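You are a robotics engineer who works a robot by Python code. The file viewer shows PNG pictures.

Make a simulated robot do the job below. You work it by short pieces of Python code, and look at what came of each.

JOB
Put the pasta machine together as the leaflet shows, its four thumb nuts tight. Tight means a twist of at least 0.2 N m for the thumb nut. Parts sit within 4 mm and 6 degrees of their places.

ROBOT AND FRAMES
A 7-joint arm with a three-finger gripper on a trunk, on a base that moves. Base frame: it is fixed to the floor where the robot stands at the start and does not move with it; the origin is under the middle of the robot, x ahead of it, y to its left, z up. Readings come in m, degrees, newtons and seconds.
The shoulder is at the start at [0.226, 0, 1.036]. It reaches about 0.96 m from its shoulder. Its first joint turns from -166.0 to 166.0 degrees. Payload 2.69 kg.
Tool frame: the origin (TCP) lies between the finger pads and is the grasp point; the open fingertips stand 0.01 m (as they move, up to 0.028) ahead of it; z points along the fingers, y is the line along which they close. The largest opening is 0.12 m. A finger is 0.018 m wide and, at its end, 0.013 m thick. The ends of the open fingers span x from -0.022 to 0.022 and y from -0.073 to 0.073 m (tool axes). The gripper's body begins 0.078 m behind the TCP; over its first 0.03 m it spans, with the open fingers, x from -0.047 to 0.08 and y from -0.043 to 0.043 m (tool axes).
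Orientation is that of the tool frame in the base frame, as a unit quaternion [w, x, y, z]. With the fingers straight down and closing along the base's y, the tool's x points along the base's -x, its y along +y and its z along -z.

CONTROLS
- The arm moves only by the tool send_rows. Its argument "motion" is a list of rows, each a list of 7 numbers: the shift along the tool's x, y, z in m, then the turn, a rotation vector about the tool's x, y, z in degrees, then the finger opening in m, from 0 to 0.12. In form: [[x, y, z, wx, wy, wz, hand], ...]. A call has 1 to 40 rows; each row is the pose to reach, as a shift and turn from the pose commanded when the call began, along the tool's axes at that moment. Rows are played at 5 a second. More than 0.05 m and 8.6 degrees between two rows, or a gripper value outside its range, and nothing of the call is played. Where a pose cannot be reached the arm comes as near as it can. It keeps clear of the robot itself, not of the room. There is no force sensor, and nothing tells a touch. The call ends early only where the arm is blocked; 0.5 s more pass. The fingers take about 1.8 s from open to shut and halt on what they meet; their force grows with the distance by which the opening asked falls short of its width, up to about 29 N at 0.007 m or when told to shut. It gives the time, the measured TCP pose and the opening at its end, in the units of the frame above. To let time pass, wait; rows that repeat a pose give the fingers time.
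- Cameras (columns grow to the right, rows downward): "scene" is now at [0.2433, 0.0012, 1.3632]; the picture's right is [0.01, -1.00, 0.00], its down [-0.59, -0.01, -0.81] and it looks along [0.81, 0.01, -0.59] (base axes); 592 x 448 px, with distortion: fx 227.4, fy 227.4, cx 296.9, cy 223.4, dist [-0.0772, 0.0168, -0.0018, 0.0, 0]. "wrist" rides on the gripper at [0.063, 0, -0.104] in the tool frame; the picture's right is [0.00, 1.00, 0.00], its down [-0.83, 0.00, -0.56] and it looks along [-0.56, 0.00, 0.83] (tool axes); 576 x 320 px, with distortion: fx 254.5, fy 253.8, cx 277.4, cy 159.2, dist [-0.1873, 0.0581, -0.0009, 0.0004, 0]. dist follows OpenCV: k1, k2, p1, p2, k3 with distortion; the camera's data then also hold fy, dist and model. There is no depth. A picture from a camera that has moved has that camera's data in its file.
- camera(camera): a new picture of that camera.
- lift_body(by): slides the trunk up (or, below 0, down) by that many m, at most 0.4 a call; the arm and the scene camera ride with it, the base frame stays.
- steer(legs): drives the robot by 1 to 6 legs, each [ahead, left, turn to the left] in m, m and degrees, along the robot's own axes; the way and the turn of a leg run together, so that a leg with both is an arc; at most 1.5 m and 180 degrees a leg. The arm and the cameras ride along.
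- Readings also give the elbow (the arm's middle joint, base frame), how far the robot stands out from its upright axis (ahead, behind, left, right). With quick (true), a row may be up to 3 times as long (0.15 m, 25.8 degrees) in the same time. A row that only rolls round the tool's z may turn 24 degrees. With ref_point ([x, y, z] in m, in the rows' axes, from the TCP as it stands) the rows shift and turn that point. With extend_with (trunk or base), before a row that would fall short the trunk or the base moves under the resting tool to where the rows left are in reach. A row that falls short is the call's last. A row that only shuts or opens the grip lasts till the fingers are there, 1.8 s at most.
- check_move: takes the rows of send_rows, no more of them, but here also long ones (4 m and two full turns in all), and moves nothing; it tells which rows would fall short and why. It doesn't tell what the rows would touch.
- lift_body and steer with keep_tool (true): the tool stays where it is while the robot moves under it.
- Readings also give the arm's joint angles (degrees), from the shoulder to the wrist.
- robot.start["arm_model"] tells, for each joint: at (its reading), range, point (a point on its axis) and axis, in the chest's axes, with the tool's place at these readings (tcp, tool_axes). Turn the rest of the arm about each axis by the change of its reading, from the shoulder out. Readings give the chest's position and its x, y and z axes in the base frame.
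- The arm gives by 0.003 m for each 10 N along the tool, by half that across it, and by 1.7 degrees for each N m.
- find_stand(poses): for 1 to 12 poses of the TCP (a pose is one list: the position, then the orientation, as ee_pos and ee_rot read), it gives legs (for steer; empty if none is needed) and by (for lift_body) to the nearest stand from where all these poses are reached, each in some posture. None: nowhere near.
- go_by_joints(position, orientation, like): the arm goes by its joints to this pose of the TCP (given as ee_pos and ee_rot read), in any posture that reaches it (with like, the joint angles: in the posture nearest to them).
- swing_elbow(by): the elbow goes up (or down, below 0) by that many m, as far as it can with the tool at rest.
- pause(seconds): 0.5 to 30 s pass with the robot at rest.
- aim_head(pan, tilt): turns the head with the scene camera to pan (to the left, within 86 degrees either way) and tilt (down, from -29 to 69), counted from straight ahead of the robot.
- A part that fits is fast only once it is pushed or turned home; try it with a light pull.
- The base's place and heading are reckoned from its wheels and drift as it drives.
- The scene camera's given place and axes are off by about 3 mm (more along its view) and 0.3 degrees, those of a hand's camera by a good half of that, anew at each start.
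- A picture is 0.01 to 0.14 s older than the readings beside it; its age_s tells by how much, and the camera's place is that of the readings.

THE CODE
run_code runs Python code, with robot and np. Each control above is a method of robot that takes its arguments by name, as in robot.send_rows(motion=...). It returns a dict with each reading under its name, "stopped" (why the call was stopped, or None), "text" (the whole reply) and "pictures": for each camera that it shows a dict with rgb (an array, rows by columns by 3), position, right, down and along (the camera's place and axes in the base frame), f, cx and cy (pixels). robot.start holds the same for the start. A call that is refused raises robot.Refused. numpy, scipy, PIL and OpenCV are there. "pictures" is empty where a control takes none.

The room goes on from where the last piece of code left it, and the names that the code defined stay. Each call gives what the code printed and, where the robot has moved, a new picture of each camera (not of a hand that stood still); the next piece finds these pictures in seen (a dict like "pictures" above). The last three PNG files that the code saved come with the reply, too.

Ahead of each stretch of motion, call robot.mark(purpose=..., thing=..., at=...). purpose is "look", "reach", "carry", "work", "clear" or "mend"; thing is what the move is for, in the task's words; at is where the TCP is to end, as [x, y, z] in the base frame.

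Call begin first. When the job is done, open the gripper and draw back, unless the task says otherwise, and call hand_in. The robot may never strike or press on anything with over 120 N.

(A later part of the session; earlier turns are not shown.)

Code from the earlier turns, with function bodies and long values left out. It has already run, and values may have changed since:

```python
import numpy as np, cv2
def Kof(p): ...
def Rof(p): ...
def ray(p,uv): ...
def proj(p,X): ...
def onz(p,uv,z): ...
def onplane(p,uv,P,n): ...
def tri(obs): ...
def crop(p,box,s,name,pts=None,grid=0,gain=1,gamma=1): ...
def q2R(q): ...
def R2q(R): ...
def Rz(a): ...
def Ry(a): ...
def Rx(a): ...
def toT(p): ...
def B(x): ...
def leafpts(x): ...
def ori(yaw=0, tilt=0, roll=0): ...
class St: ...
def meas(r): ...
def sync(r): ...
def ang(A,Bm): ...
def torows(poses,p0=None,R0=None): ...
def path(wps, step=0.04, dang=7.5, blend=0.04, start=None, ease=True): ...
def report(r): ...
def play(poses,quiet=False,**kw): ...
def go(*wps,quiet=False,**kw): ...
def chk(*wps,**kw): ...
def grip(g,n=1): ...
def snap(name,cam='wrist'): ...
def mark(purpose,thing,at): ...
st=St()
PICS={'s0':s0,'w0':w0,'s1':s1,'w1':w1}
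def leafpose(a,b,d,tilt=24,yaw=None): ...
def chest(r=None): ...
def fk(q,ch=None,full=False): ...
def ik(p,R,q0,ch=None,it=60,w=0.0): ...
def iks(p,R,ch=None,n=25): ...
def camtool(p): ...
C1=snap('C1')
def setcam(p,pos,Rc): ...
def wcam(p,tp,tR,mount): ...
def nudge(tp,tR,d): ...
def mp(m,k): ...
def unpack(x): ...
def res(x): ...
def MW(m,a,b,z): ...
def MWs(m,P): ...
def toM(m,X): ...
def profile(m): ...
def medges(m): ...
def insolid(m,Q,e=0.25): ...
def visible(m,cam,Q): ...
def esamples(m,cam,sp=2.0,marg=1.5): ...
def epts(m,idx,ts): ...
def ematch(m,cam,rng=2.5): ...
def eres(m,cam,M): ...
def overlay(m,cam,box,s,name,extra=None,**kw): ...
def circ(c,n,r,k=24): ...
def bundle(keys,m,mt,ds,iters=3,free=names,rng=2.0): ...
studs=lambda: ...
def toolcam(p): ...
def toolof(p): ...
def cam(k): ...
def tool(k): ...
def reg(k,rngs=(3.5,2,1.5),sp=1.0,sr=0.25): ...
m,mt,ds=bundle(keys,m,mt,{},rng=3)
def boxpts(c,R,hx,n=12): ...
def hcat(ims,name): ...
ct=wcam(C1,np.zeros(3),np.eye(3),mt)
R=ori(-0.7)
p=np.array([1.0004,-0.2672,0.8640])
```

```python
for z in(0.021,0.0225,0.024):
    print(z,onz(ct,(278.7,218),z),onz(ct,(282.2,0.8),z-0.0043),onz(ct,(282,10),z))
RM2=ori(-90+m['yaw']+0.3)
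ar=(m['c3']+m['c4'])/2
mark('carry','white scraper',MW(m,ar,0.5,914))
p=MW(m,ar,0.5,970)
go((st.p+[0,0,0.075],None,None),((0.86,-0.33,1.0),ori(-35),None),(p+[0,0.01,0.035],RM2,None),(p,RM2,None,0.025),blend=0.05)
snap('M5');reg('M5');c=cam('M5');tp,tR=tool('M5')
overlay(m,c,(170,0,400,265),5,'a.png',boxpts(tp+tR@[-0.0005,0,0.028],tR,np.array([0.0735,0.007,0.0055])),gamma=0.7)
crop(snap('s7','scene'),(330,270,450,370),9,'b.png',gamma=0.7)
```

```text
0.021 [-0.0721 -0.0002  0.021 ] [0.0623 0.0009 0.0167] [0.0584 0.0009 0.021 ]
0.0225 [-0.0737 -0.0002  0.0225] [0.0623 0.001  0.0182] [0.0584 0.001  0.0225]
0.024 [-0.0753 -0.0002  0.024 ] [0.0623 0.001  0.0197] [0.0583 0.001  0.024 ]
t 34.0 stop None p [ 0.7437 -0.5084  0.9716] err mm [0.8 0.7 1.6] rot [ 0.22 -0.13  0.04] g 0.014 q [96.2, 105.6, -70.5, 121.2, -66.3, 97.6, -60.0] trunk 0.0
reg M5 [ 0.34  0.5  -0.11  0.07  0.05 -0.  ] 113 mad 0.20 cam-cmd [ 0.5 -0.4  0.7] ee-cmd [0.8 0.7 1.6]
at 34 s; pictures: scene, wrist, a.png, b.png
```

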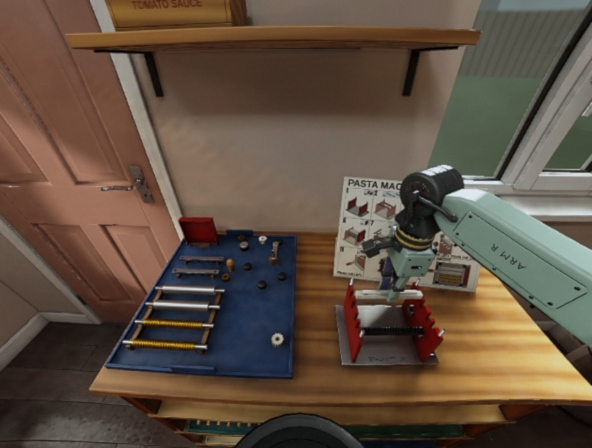

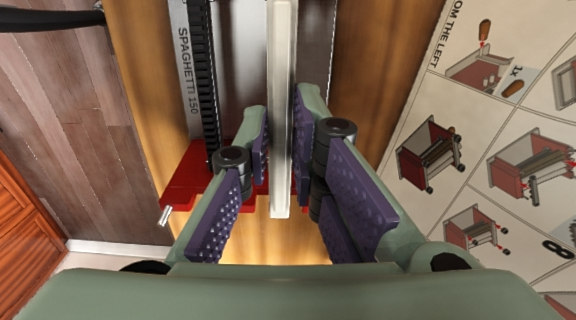

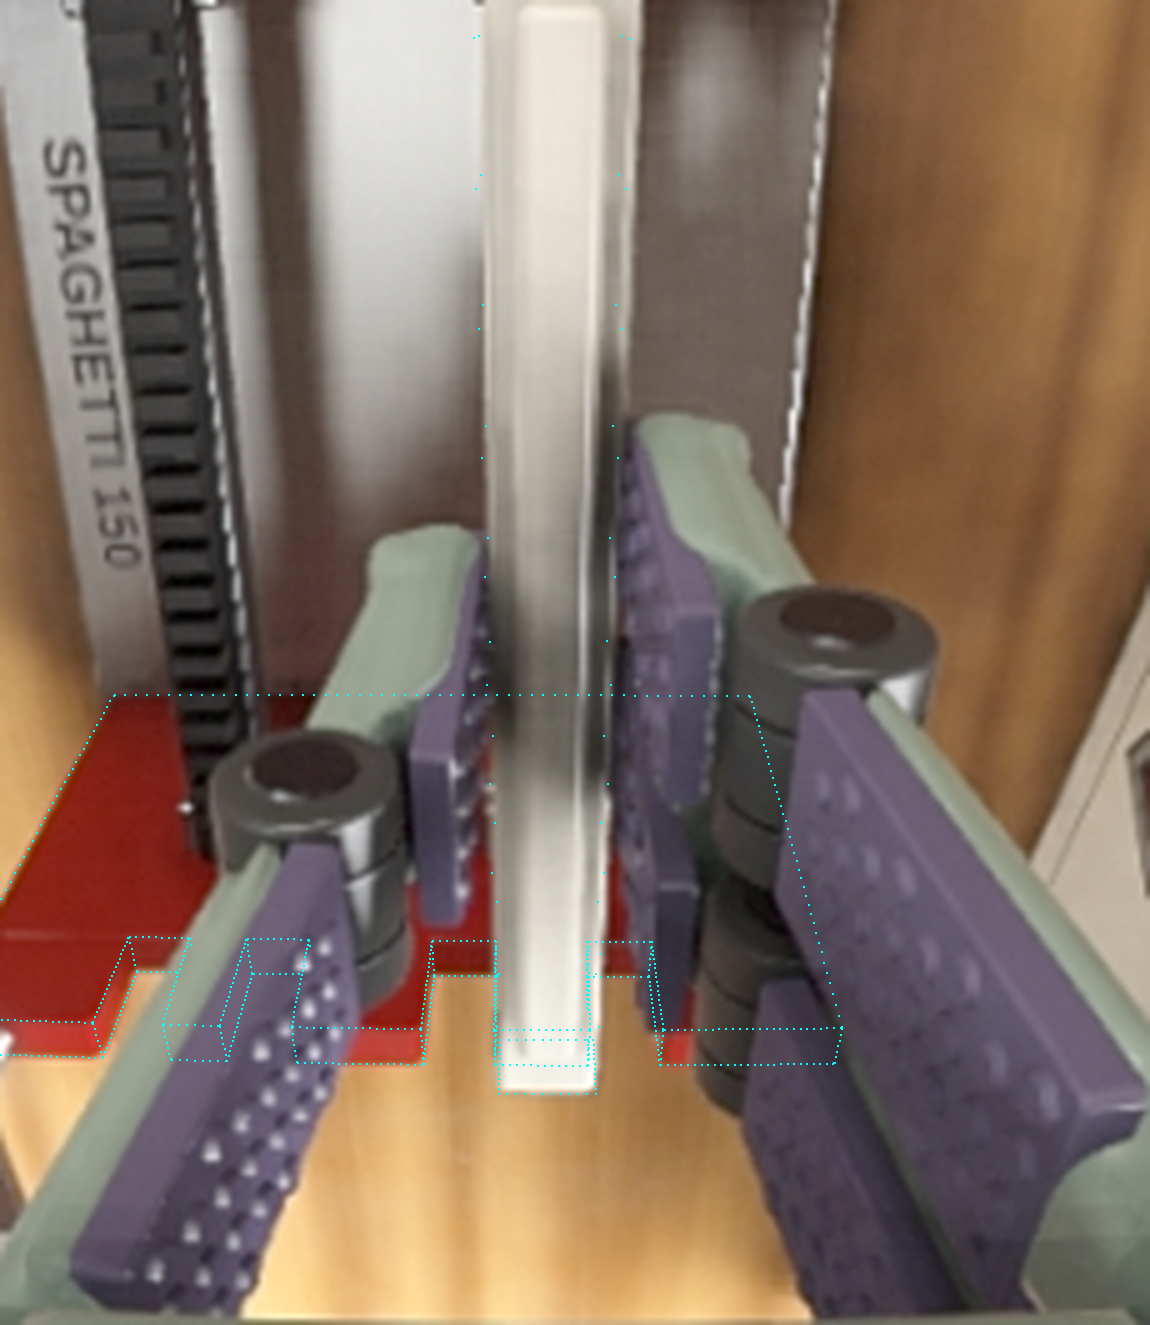

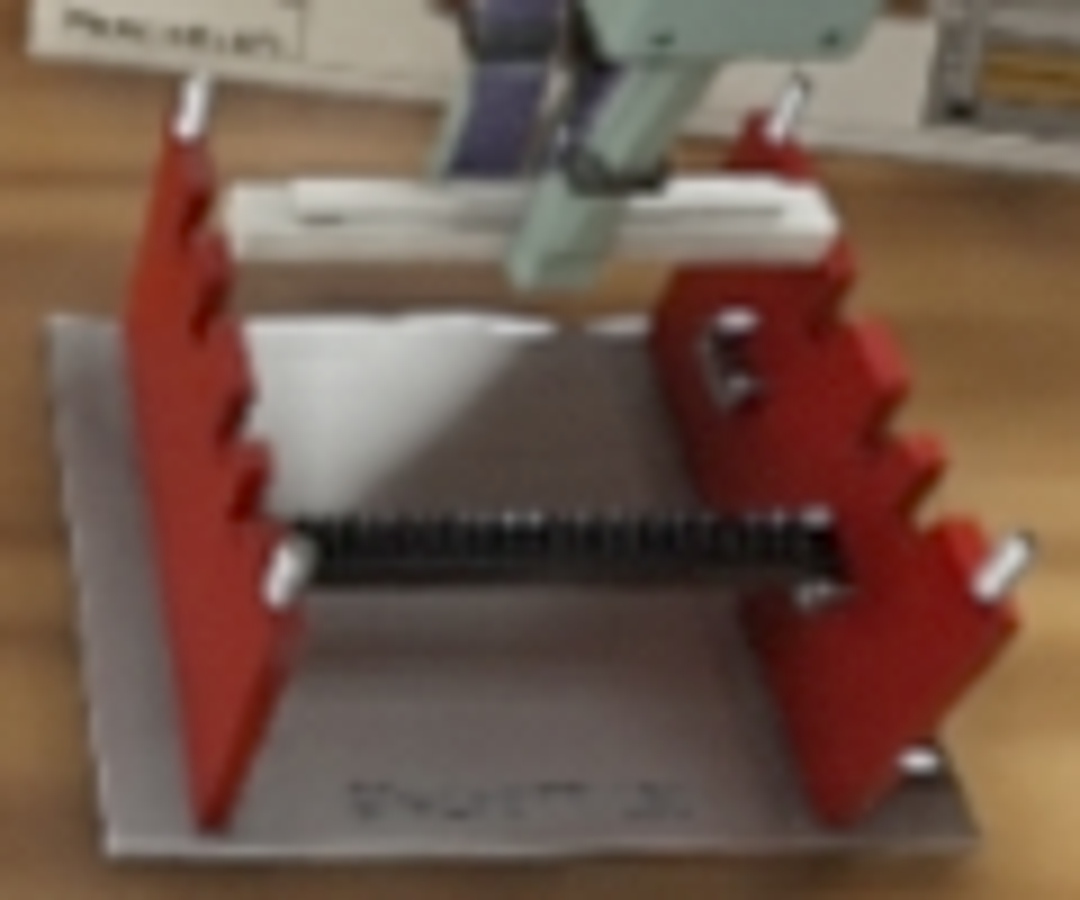

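```python
RM2=ori(-90+m['yaw']+0.45)
r=go((MW(m,ar-0.6,-0.8,961),RM2,None,0.008))
if meas(r)[0][2]-st.p[2]<0.003:
    go((MW(m,ar-0.6,-0.8,926),RM2,None,0.015),(MW(m,ar-0.6,-0.8,913.5),RM2,None,0.006))
snap('M6');reg('M6');c=cam('M6');tp,tR=tool('M6')
overlay(m,c,(170,0,400,265),5,'a.png',gamma=0.7)
```

```text
t 34.9 stop None p [ 0.7428 -0.5115  0.9653] err mm [ 0.6 -1.1  4.3] rot [ 0.95 -0.2  -0.11] g 0.014 q [96.6, 104.7, -71.2, 121.4, -66.8, 97.1, -60.4] trunk 0.0
reg M6 [-0.04  0.52  0.8   0.15  0.23 -0.12] 119 mad 0.24 cam-cmd [ 1.6 -0.9  2.6] ee-cmd [ 0.6 -1.1  4.3]
at 35 s; pictures: scene, wrist, a.png
```

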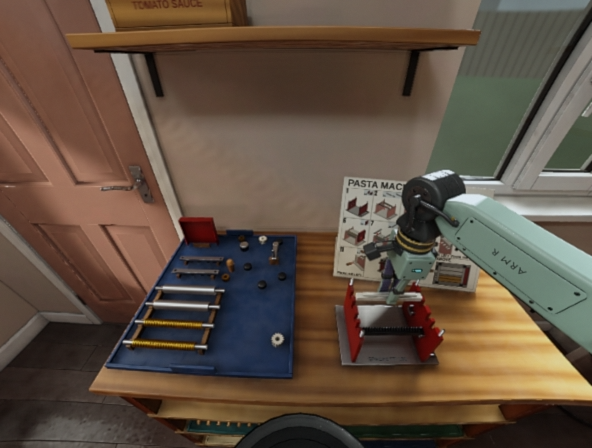

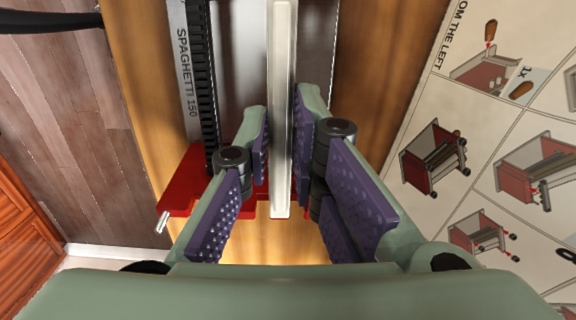

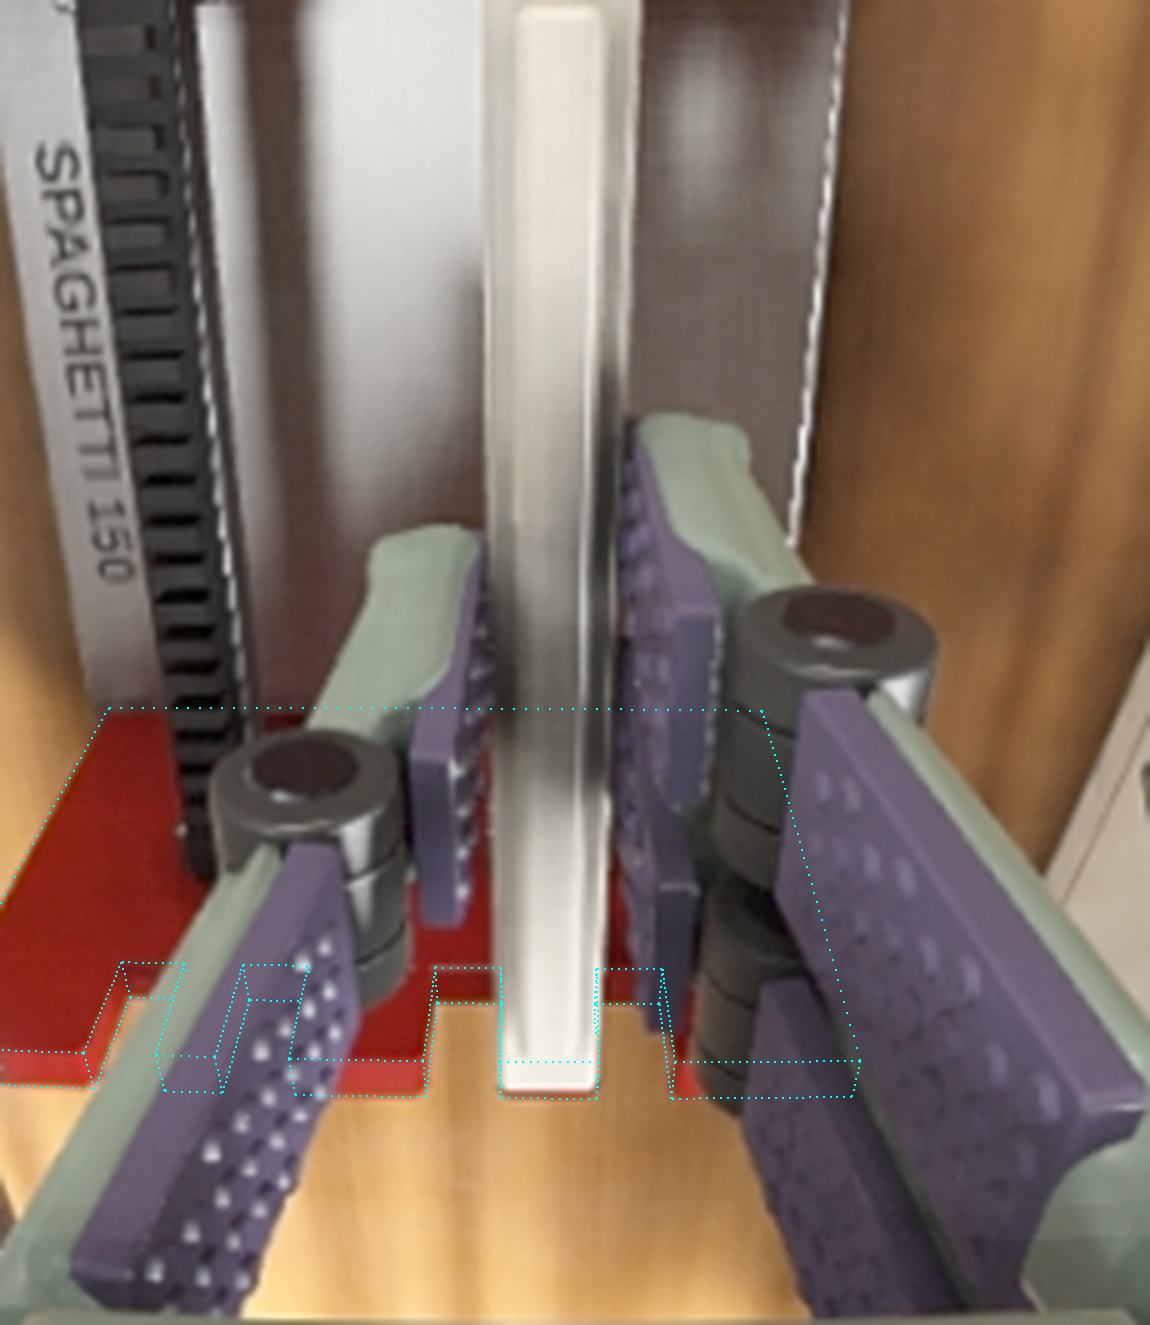

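```python
mark('mend','white scraper',MW(m,ar,-2.1,914))
r=play([(MW(m,ar-0.6,-1.6,966),RM2,0),(MW(m,ar-0.6,-2.1,966),RM2,0),(MW(m,ar-0.6,-2.1,960),RM2,0)])
if meas(r)[0][2]-st.p[2]<0.003:
    mark('carry','white scraper',MW(m,ar,-2.1,914))
    go((MW(m,ar-0.6,-2.1,926),RM2,None,0.015),(MW(m,ar-0.6,-2.1,913.5),RM2,None,0.006))
snap('M7');reg('M7');c=cam('M7');tp,tR=tool('M7')
overlay(m,c,(170,0,400,265),5,'a.png',gamma=0.7)
```

```text
t 35.8 stop None p [ 0.7437 -0.5117  0.9624] err mm [1.5 0.  2.4] rot [ 0.22 -0.13 -0.11] g 0.014 q [96.5, 104.8, -71.5, 121.8, -67.4, 97.0, -60.1] trunk 0.0
t 37.3 stop None p [ 0.7441 -0.5123  0.9149] err mm [ 1.9 -0.6  1.4] rot [ 0.22 -0.13 -0.11] g 0.014 q [96.7, 101.7, -76.9, 124.9, -72.9, 93.6, -59.2] trunk 0.0
reg M7 [-0.02  0.63  0.03  0.08  0.04 -0.08] 93 mad 0.25 cam-cmd [0.3 0.2 1. ] ee-cmd [ 1.9 -0.6  1.4]
at 37 s; pictures: scene, wrist, a.png
```

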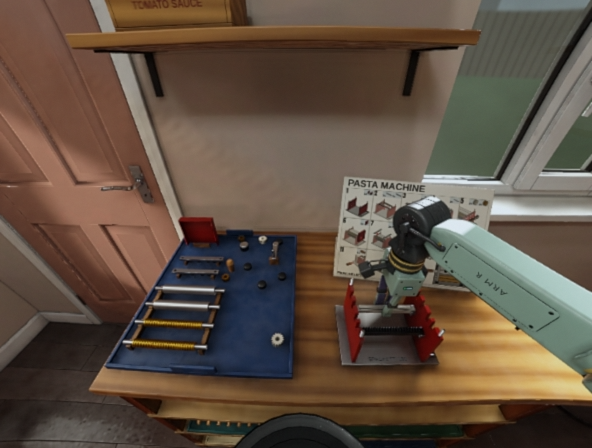

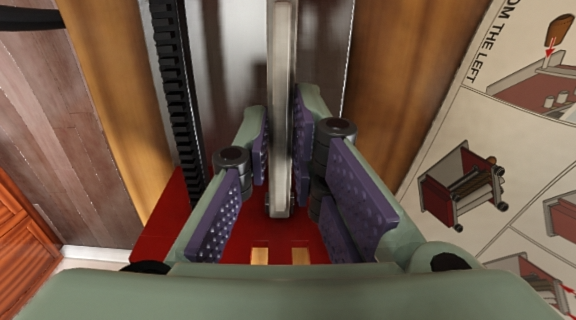

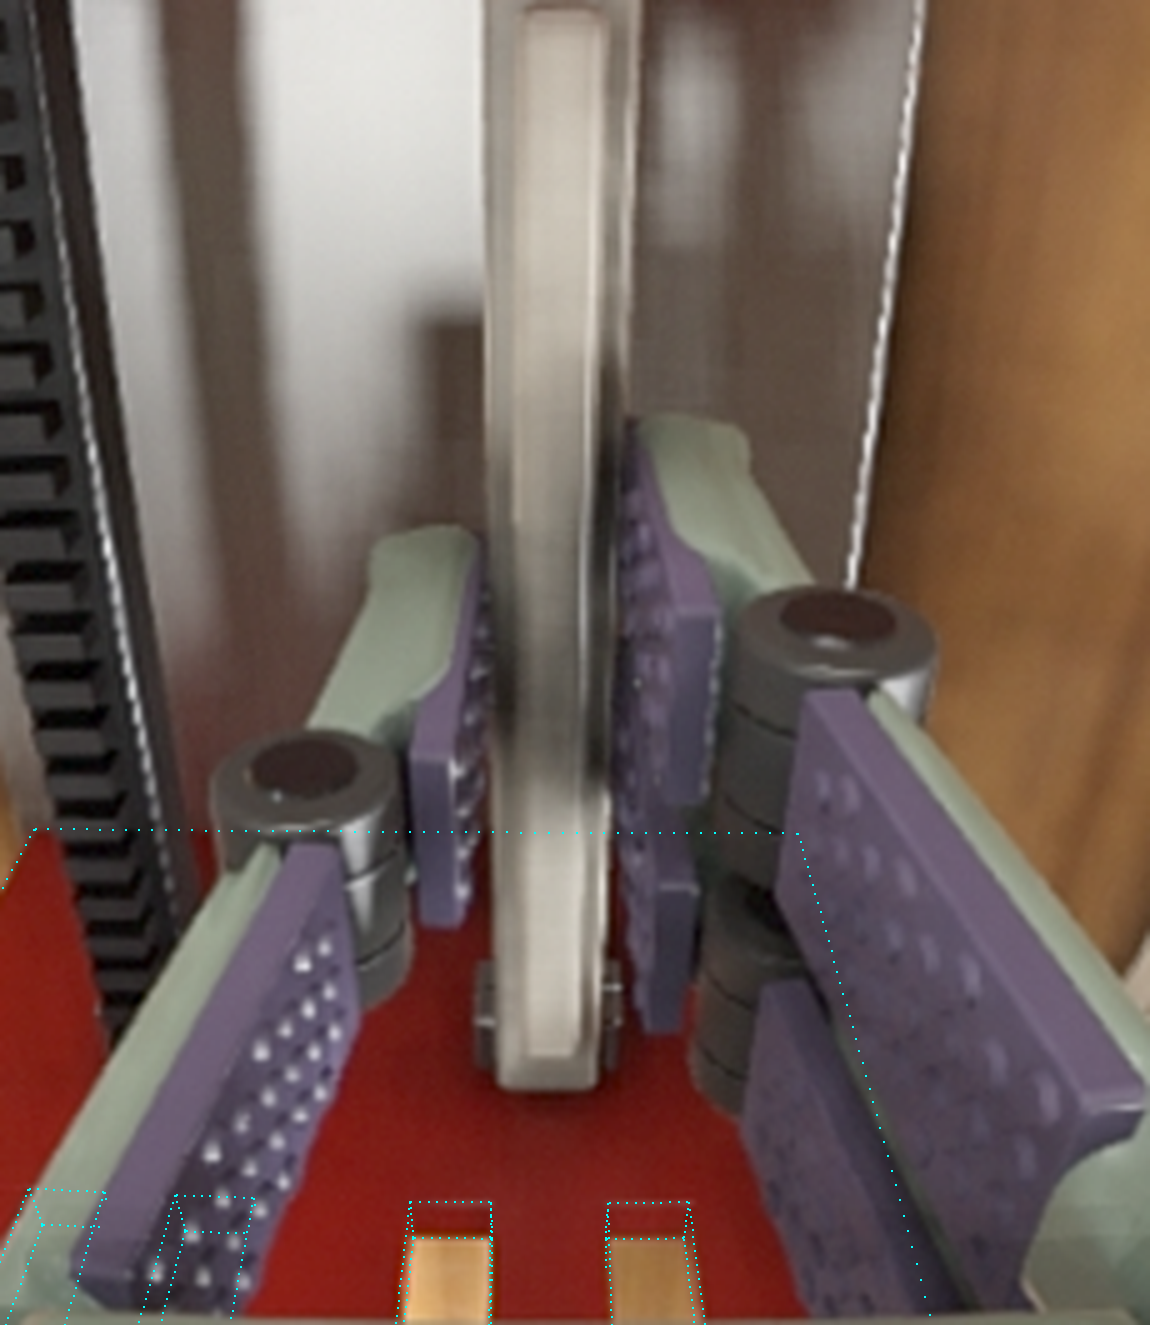

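```python
mark('clear','white scraper',st.p+[0,0,0.08])
go((st.p+[0,0,-0.0005],None,0.032),ease=False,quiet=True)
snap('M8');crop(PICS['M8'],(150,0,360,270),4,'a.png',gamma=0.7)
RC=ori(-90.5)
p=np.array([0.668,0.05,0.965])
mark('reach','cutter roller',(0.665,-0.003,0.87))
go((st.p+[0,0,0.09],None,None),((0.69,-0.15,1.005),RC,0.05),(p,RC,0.05),blend=0.07)
snap('E0');crop(cam('E0'),(150,0,520,270),3.8,'b.png',grid=20,gamma=0.8)
```

```text
t 42.4 stop None p [0.67   0.0499 0.9664] err mm [ 2.  -0.1  1.4] rot [ 0.12 -0.19 -0.16] g 0.0502 q [4.1, 111.4, -79.0, 110.7, -66.3, 92.1, 19.8] trunk 0.0
at 42 s; pictures: scene, wrist, a.png, b.png
```

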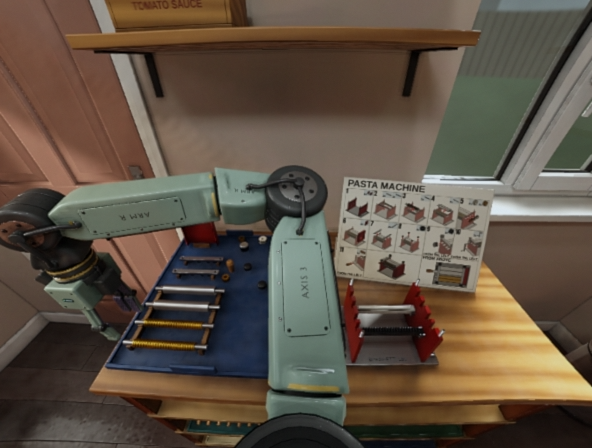

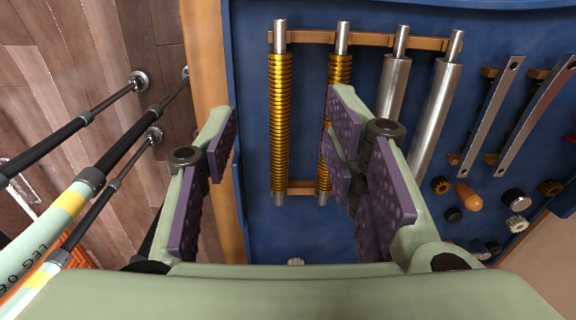

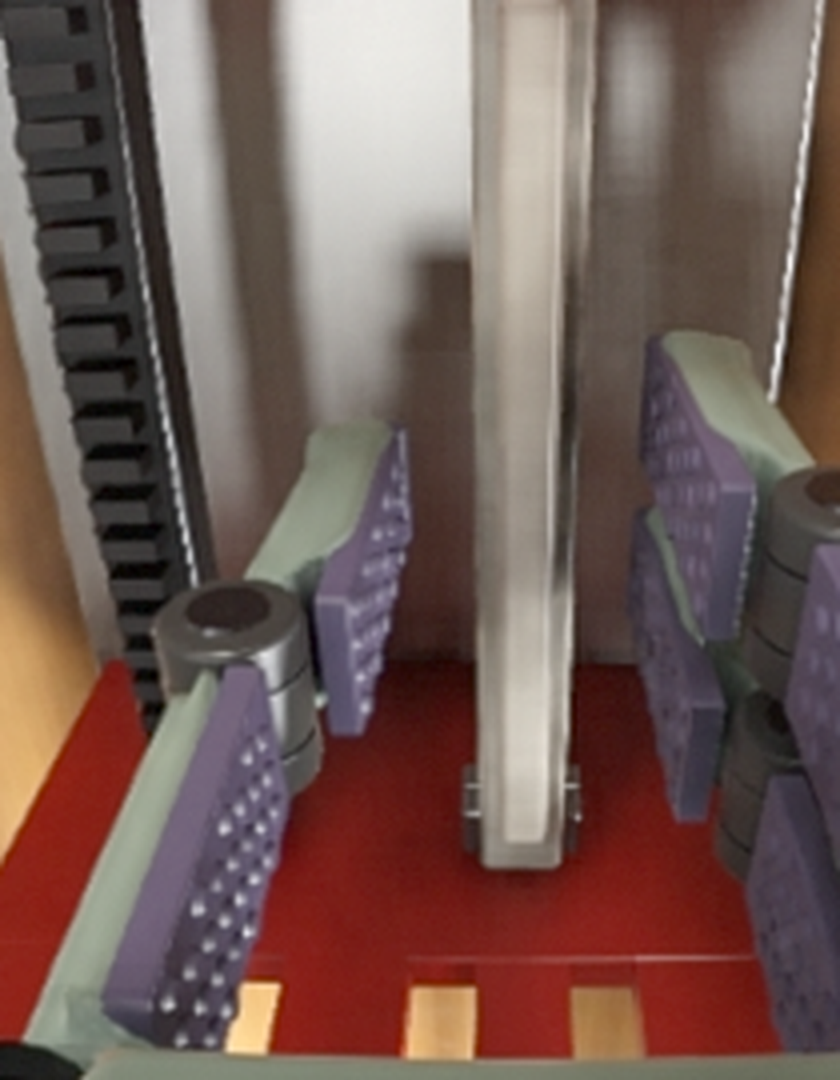

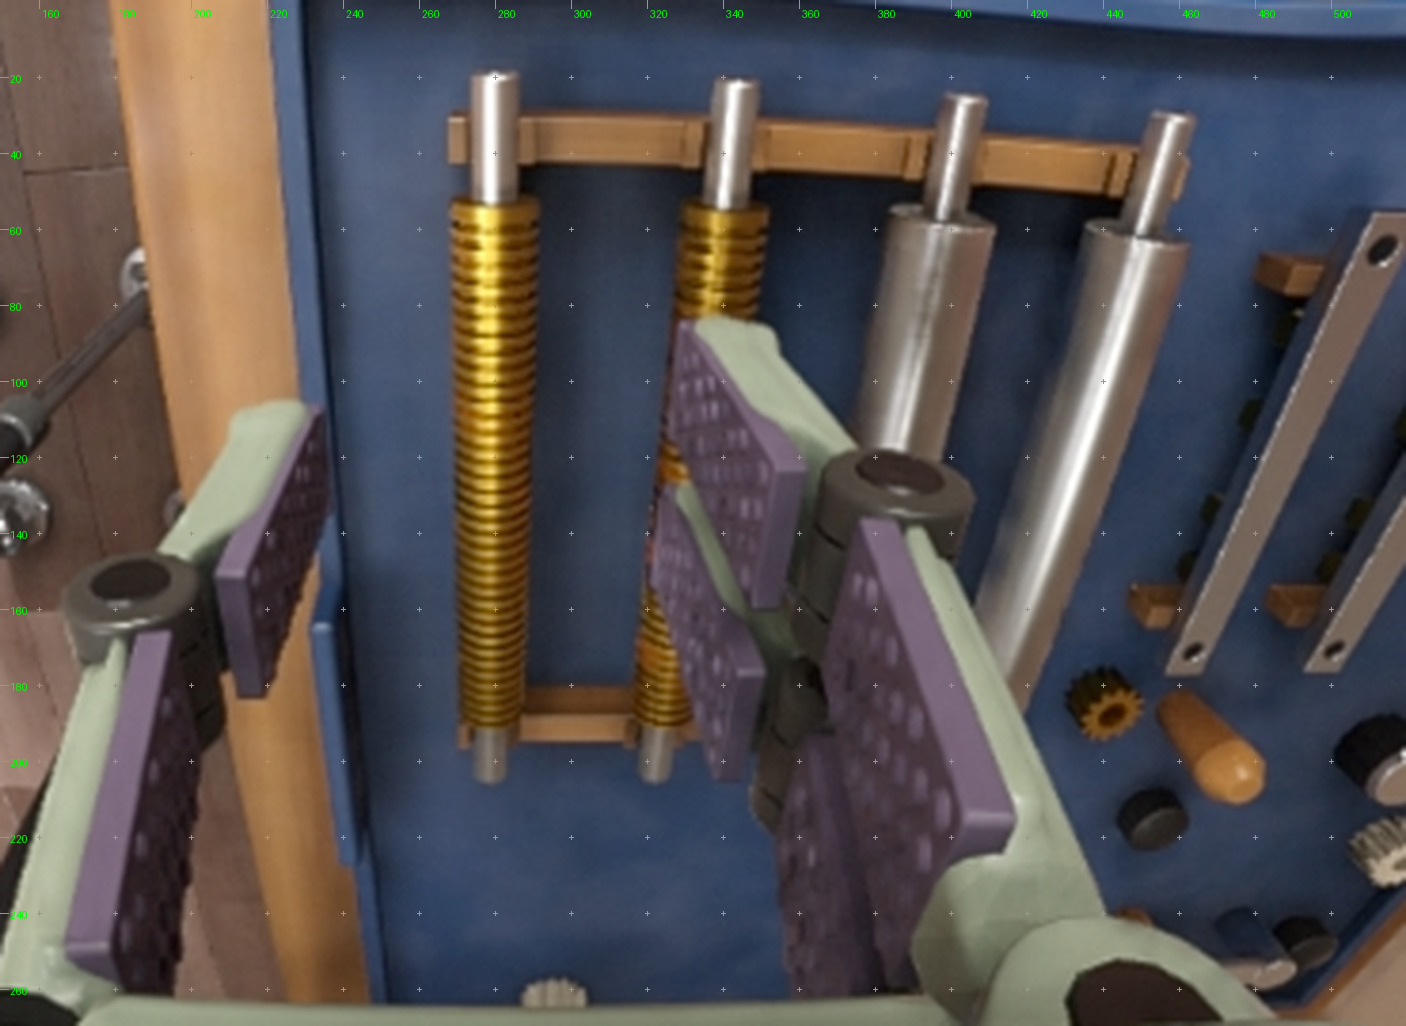

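```python
e0=cam('E0');c1=cam('C1');c0=cam('C0');cm=cam('M0')
crop(c1,(390,20,576,290),5,'a.png',grid=10,gamma=0.8)
hcat([crop(e0,(260,10,360,70),8,None,grid=10,gamma=0.8),crop(e0,(260,170,340,215),8,None,grid=10,gamma=0.8)],'b.png')
```

```text
at 42 s; pictures: a.png, b.png
```

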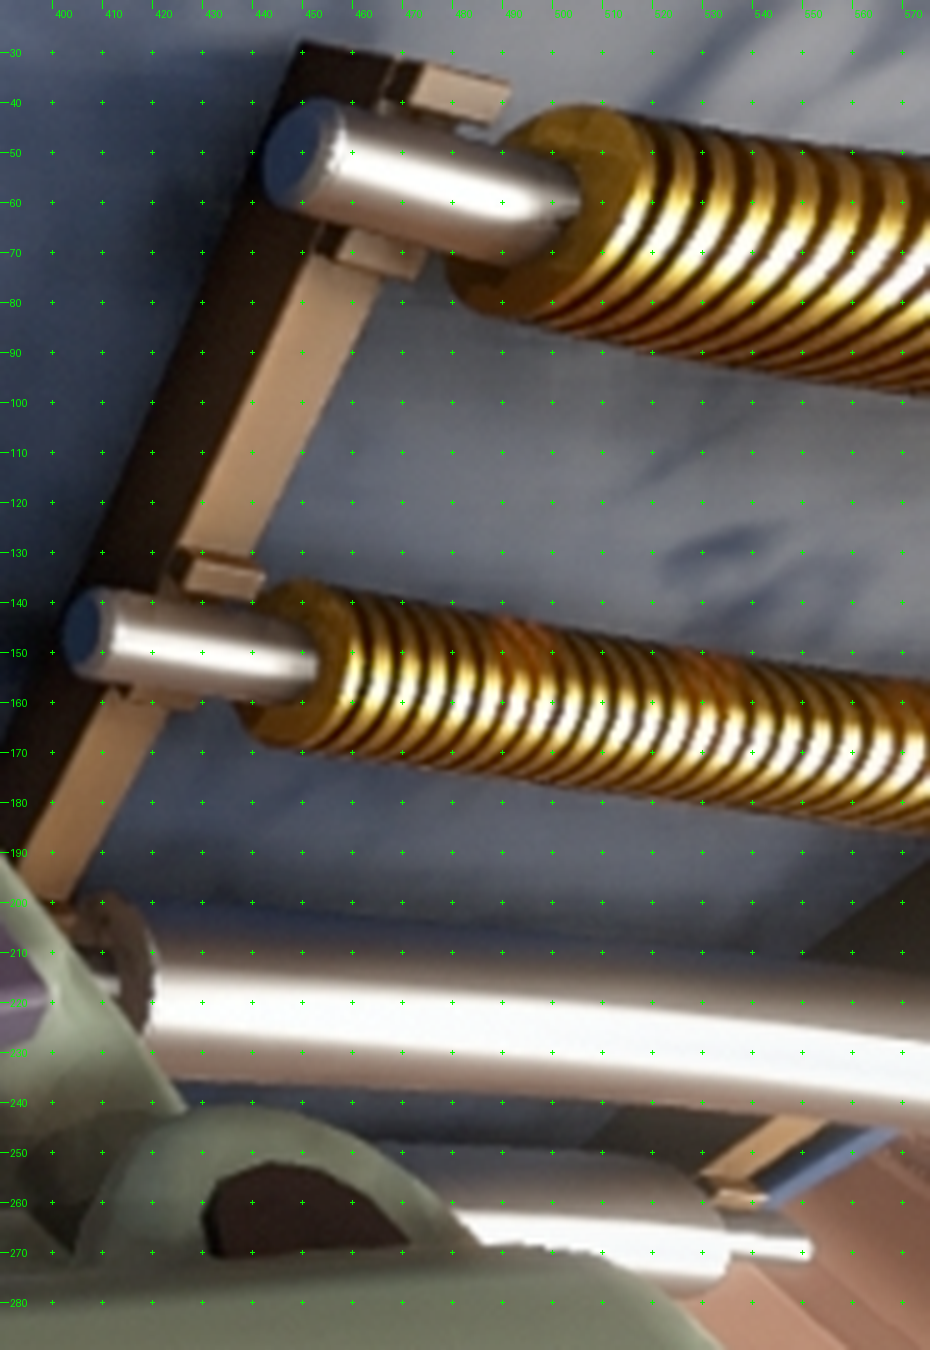

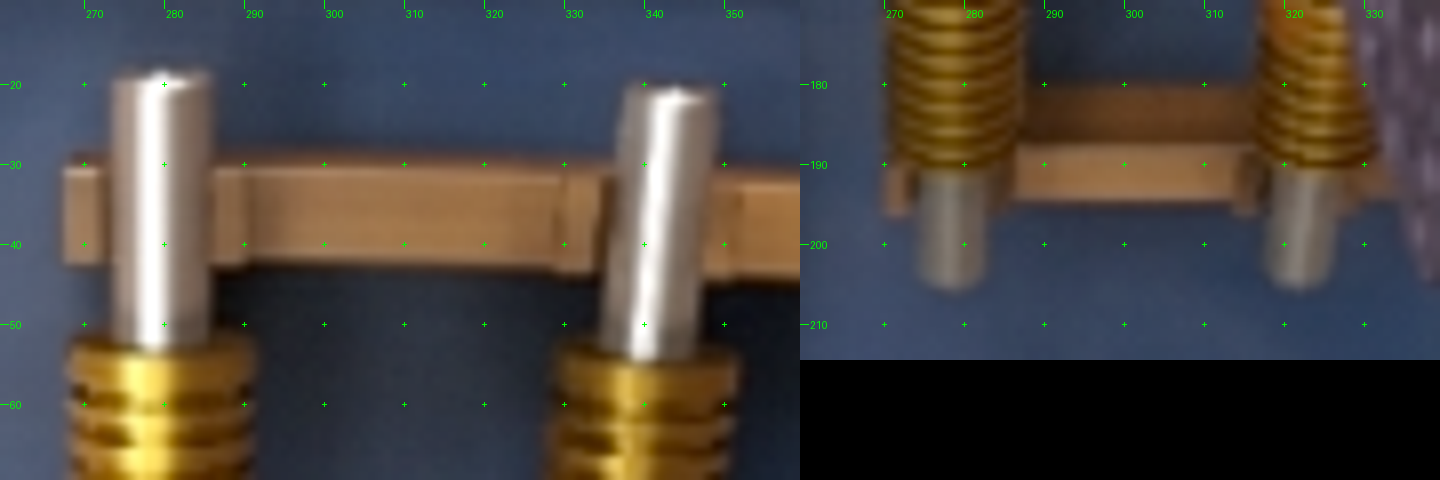

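```python
print(tri([(e0,(278.5,203.3)),(c1,(449.3,50.7))]),tri([(e0,(321.7,203.3)),(c1,(406,146))]),tri([(c1,(406,146)),(cm,(562.5,127.3))]))
print(tri([(e0,(278.5,186)),(c1,(498.5,61.5))]))
for z in(0.847,0.849,0.851):
    print(z,onz(e0,(279.7,18.5),z),onz(e0,(279.6,52),z),onz(e0,(343.5,20.3),z),onz(e0,(340.5,53.2),z),onz(e0,(404,24.5),z),onz(e0,(398,56.3),z),onz(e0,(458,29),z),onz(e0,(449,60.7),z))
def rollpts(c,ax,r,hb=0.0725,hs=0.1,rs=0.005):
    c=np.array(c);ax=np.array(ax)
    return np.vstack([circ(c+s*hb*ax,ax,r,40) for s in(1,-1)]+[circ(c+s*h*ax,ax,rs,24) for s in(1,-1) for h in(hb,hs)])
def show(c,box,s,name,P,**kw): return crop(c,box,s,name,pts=proj(c,P),**kw)
```

```text
(array([ 0.6674, -0.1013,  0.8462]), array([0.3652, 1.0438])) (array([ 0.7194, -0.1027,  0.8458]), array([0.0393, 0.088 ])) (array([ 0.7206, -0.1021,  0.8457]), array([1.7615, 0.7056]))
(array([ 0.6673, -0.0739,  0.8465]), array([0.1025, 0.286 ]))
0.847 [0.6693 0.0989 0.847 ] [0.6691 0.072  0.847 ] [0.7209 0.0983 0.847 ] [0.7208 0.0714 0.847 ] [0.773  0.0977 0.847 ] [0.7728 0.0709 0.847 ] [0.8236 0.0975 0.847 ] [0.8237 0.07   0.847 ]
0.849 [0.6693 0.099  0.849 ] [0.669  0.0723 0.849 ] [0.7204 0.0984 0.849 ] [0.7203 0.0718 0.849 ] [0.772  0.0979 0.849 ] [0.7719 0.0713 0.849 ] [0.8222 0.0976 0.849 ] [0.8223 0.0704 0.849 ]
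0.851 [0.6692 0.0991 0.851 ] [0.669  0.0727 0.851 ] [0.7199 0.0985 0.851 ] [0.7199 0.0722 0.851 ] [0.7711 0.098  0.851 ] [0.7709 0.0717 0.851 ] [0.8208 0.0978 0.851 ] [0.8209 0.0708 0.851 ]
at 42 s; pictures: none, as the robot has not moved
```

```python
RC=ori(-90.55);p=np.array([0.6683,-0.001,0.866])
mark('reach','cutter roller',p)
go((p+[0,0.003,0.035],RC,0.038),(p,RC,0.036,0.02),quiet=True)
grip(0.0)
snap('E1');tp,tR=tool('E1');show(cam('E1'),(180,0,420,270),4,'a.png',rollpts(tp+tR@[0,0,0.02],tR[:,0],0.0097,0.073),gamma=0.8)
```

```text
t 45.0 stop None p [ 0.6687 -0.001   0.8684] err mm [ 0.4 -0.   2.4] rot [ 0.16 -0.03 -0.11] g 0.0195 q [11.9, 104.4, -86.7, 123.9, -76.3, 84.6, 22.5] trunk 0.0
at 45 s; pictures: scene, wrist, a.png
```

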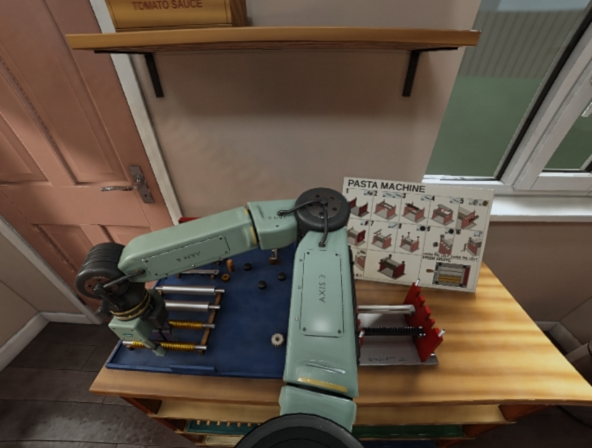

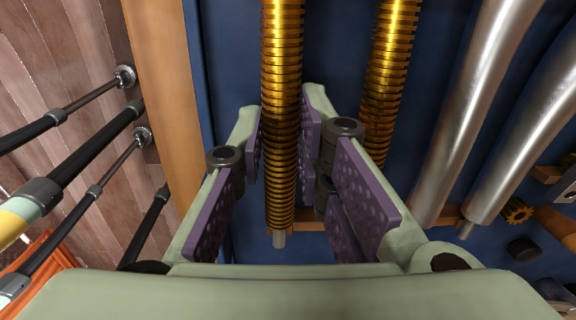

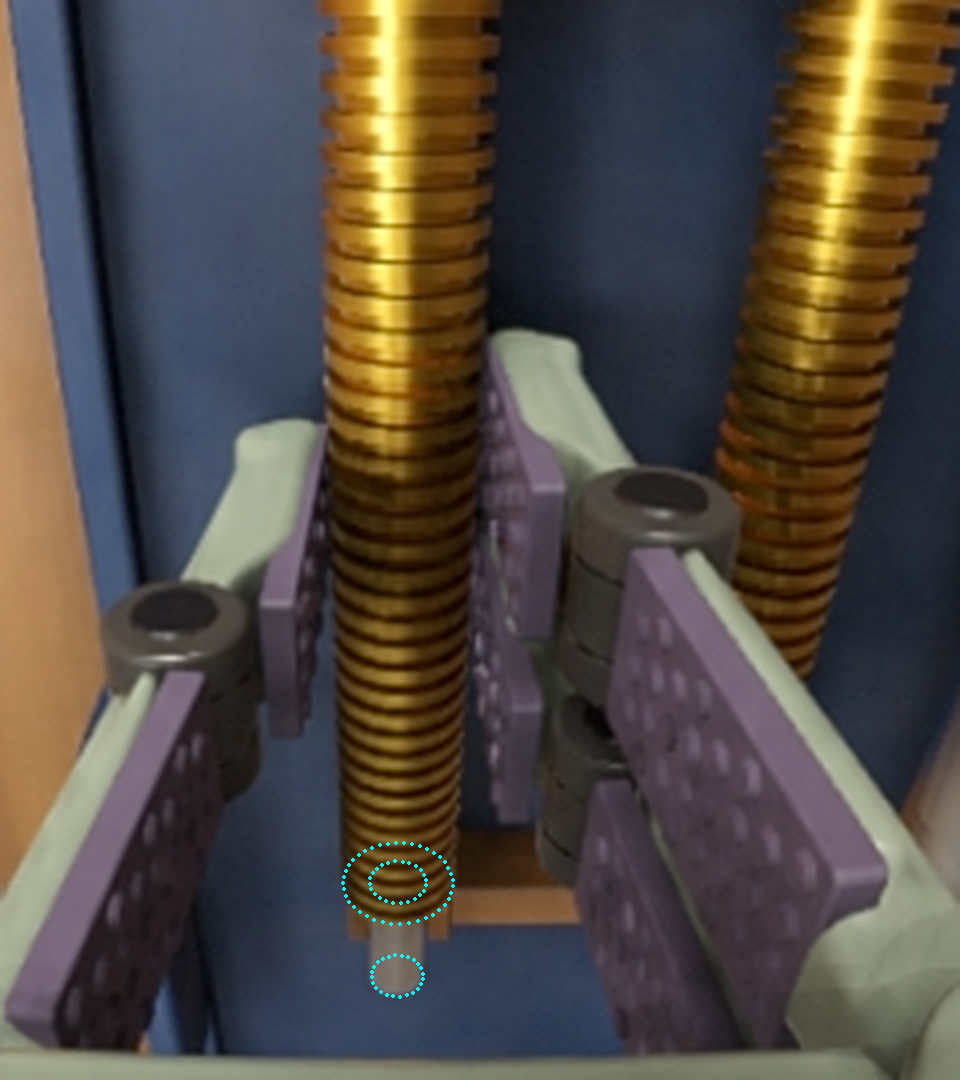

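```python
RM2=ori(-90+m['yaw']+0.3)
mark('carry','cutter roller',MW(m,m['c2'],-0.8,936))
p=MW(m,m['c2']-0.4,-0.8,962)
go((st.p+[0,0,0.075],None,None),((0.69,-0.2,0.995),RM2,None),(p+[0,0.0,0.033],RM2,None),(p,RM2,None,0.025),blend=0.05)
snap('M9');reg('M9');c=cam('M9');tp,tR=tool('M9')
overlay(m,c,(170,100,400,265),6,'a.png',rollpts(tp+tR@[0,0,0.02],tR[:,0],0.0097,0.073),gamma=0.7)
crop(snap('s7','scene'),(320,270,460,370),8,'b.png',gamma=0.7)
```

```text
t 48.8 stop None p [ 0.6986 -0.5107  0.9629] err mm [ 0.6 -1.1  0.9] rot [ 0.06 -0.1   0.04] g 0.0195 q [102.7, 101.6, -67.3, 128.4, -66.5, 99.8, -59.2] trunk 0.0
reg M9 [-0.41  0.57 -0.51  0.07  0.02 -0.02] 65 mad 0.22 cam-cmd [ 0.1 -1.3 -0.8] ee-cmd [ 0.6 -1.1  0.9]
at 49 s; pictures: scene, wrist, a.png, b.png
```

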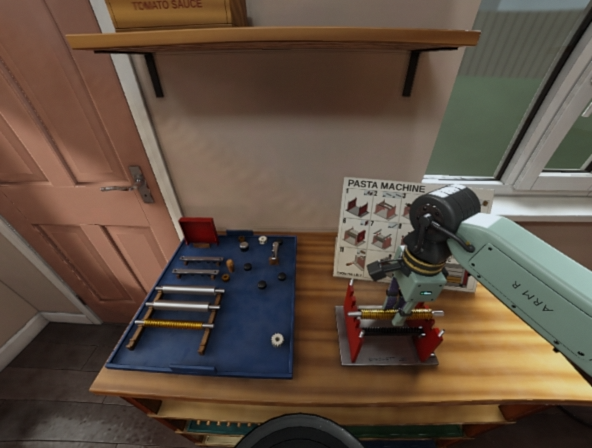

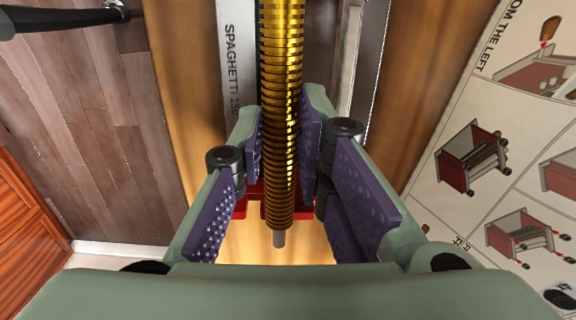

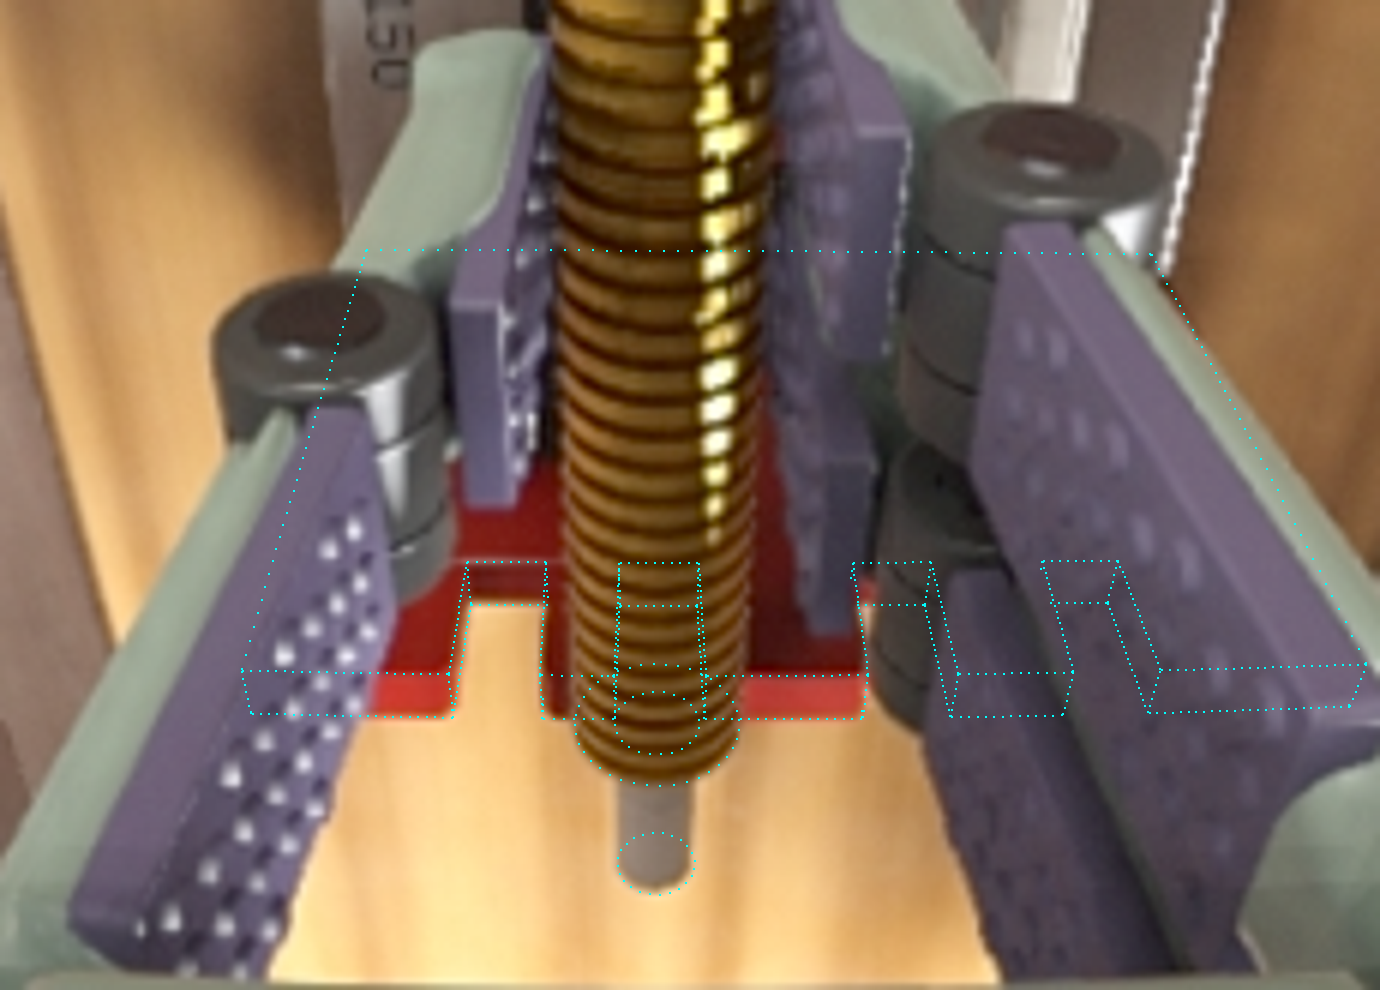

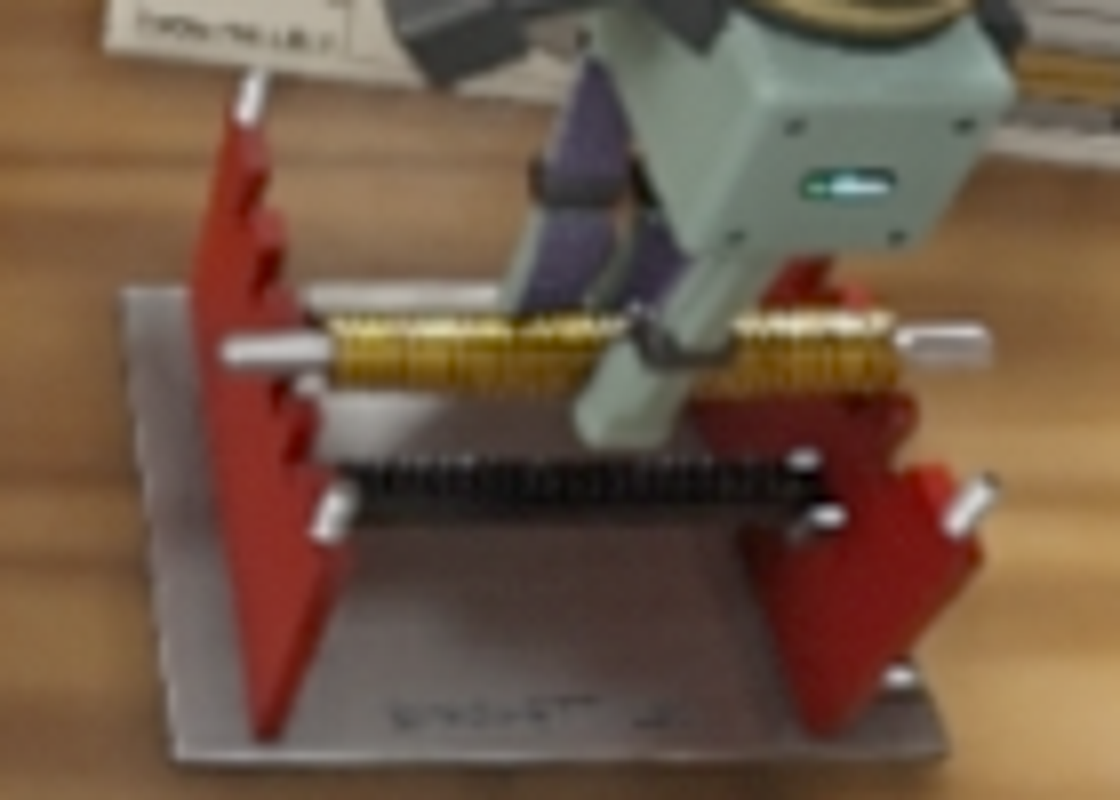

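```python
def dz(r): return (meas(r)[0][2]-st.p[2])*1e3
r=go((MW(m,m['c2'],-0.8,952),RM2,None,0.007))
if dz(r)<3: r=go((MW(m,m['c2'],-0.8,935.8),RM2,None,0.008))
snap('M10');reg('M10');c=cam('M10');tp,tR=tool('M10')
overlay(m,c,(170,100,400,265),6,'a.png',gamma=0.7)
crop(snap('s7','scene'),(320,270,460,370),8,'b.png',gamma=0.7)
```

```text
t 49.5 stop None p [ 0.6989 -0.5102  0.9538] err mm [ 0.5 -0.6  1.8] rot [ 0.16 -0.03  0.04] g 0.0195 q [102.7, 100.9, -68.5, 129.0, -67.7, 99.1, -59.0] trunk 0.0
t 50.5 stop None p [ 0.699  -0.5097  0.9397] err mm [ 0.6 -0.1  3.9] rot [ 0.19 -0.29  0.04] g 0.0195 q [102.8, 99.8, -70.4, 130.0, -69.6, 98.1, -58.8] trunk 0.0
reg M10 [ 0.13 -0.18  0.73 -0.03  0.02  0.01] 104 mad 0.19 cam-cmd [0.1 0.5 2.5] ee-cmd [ 0.6 -0.1  3.9]
at 51 s; pictures: scene, wrist, a.png, b.png
```

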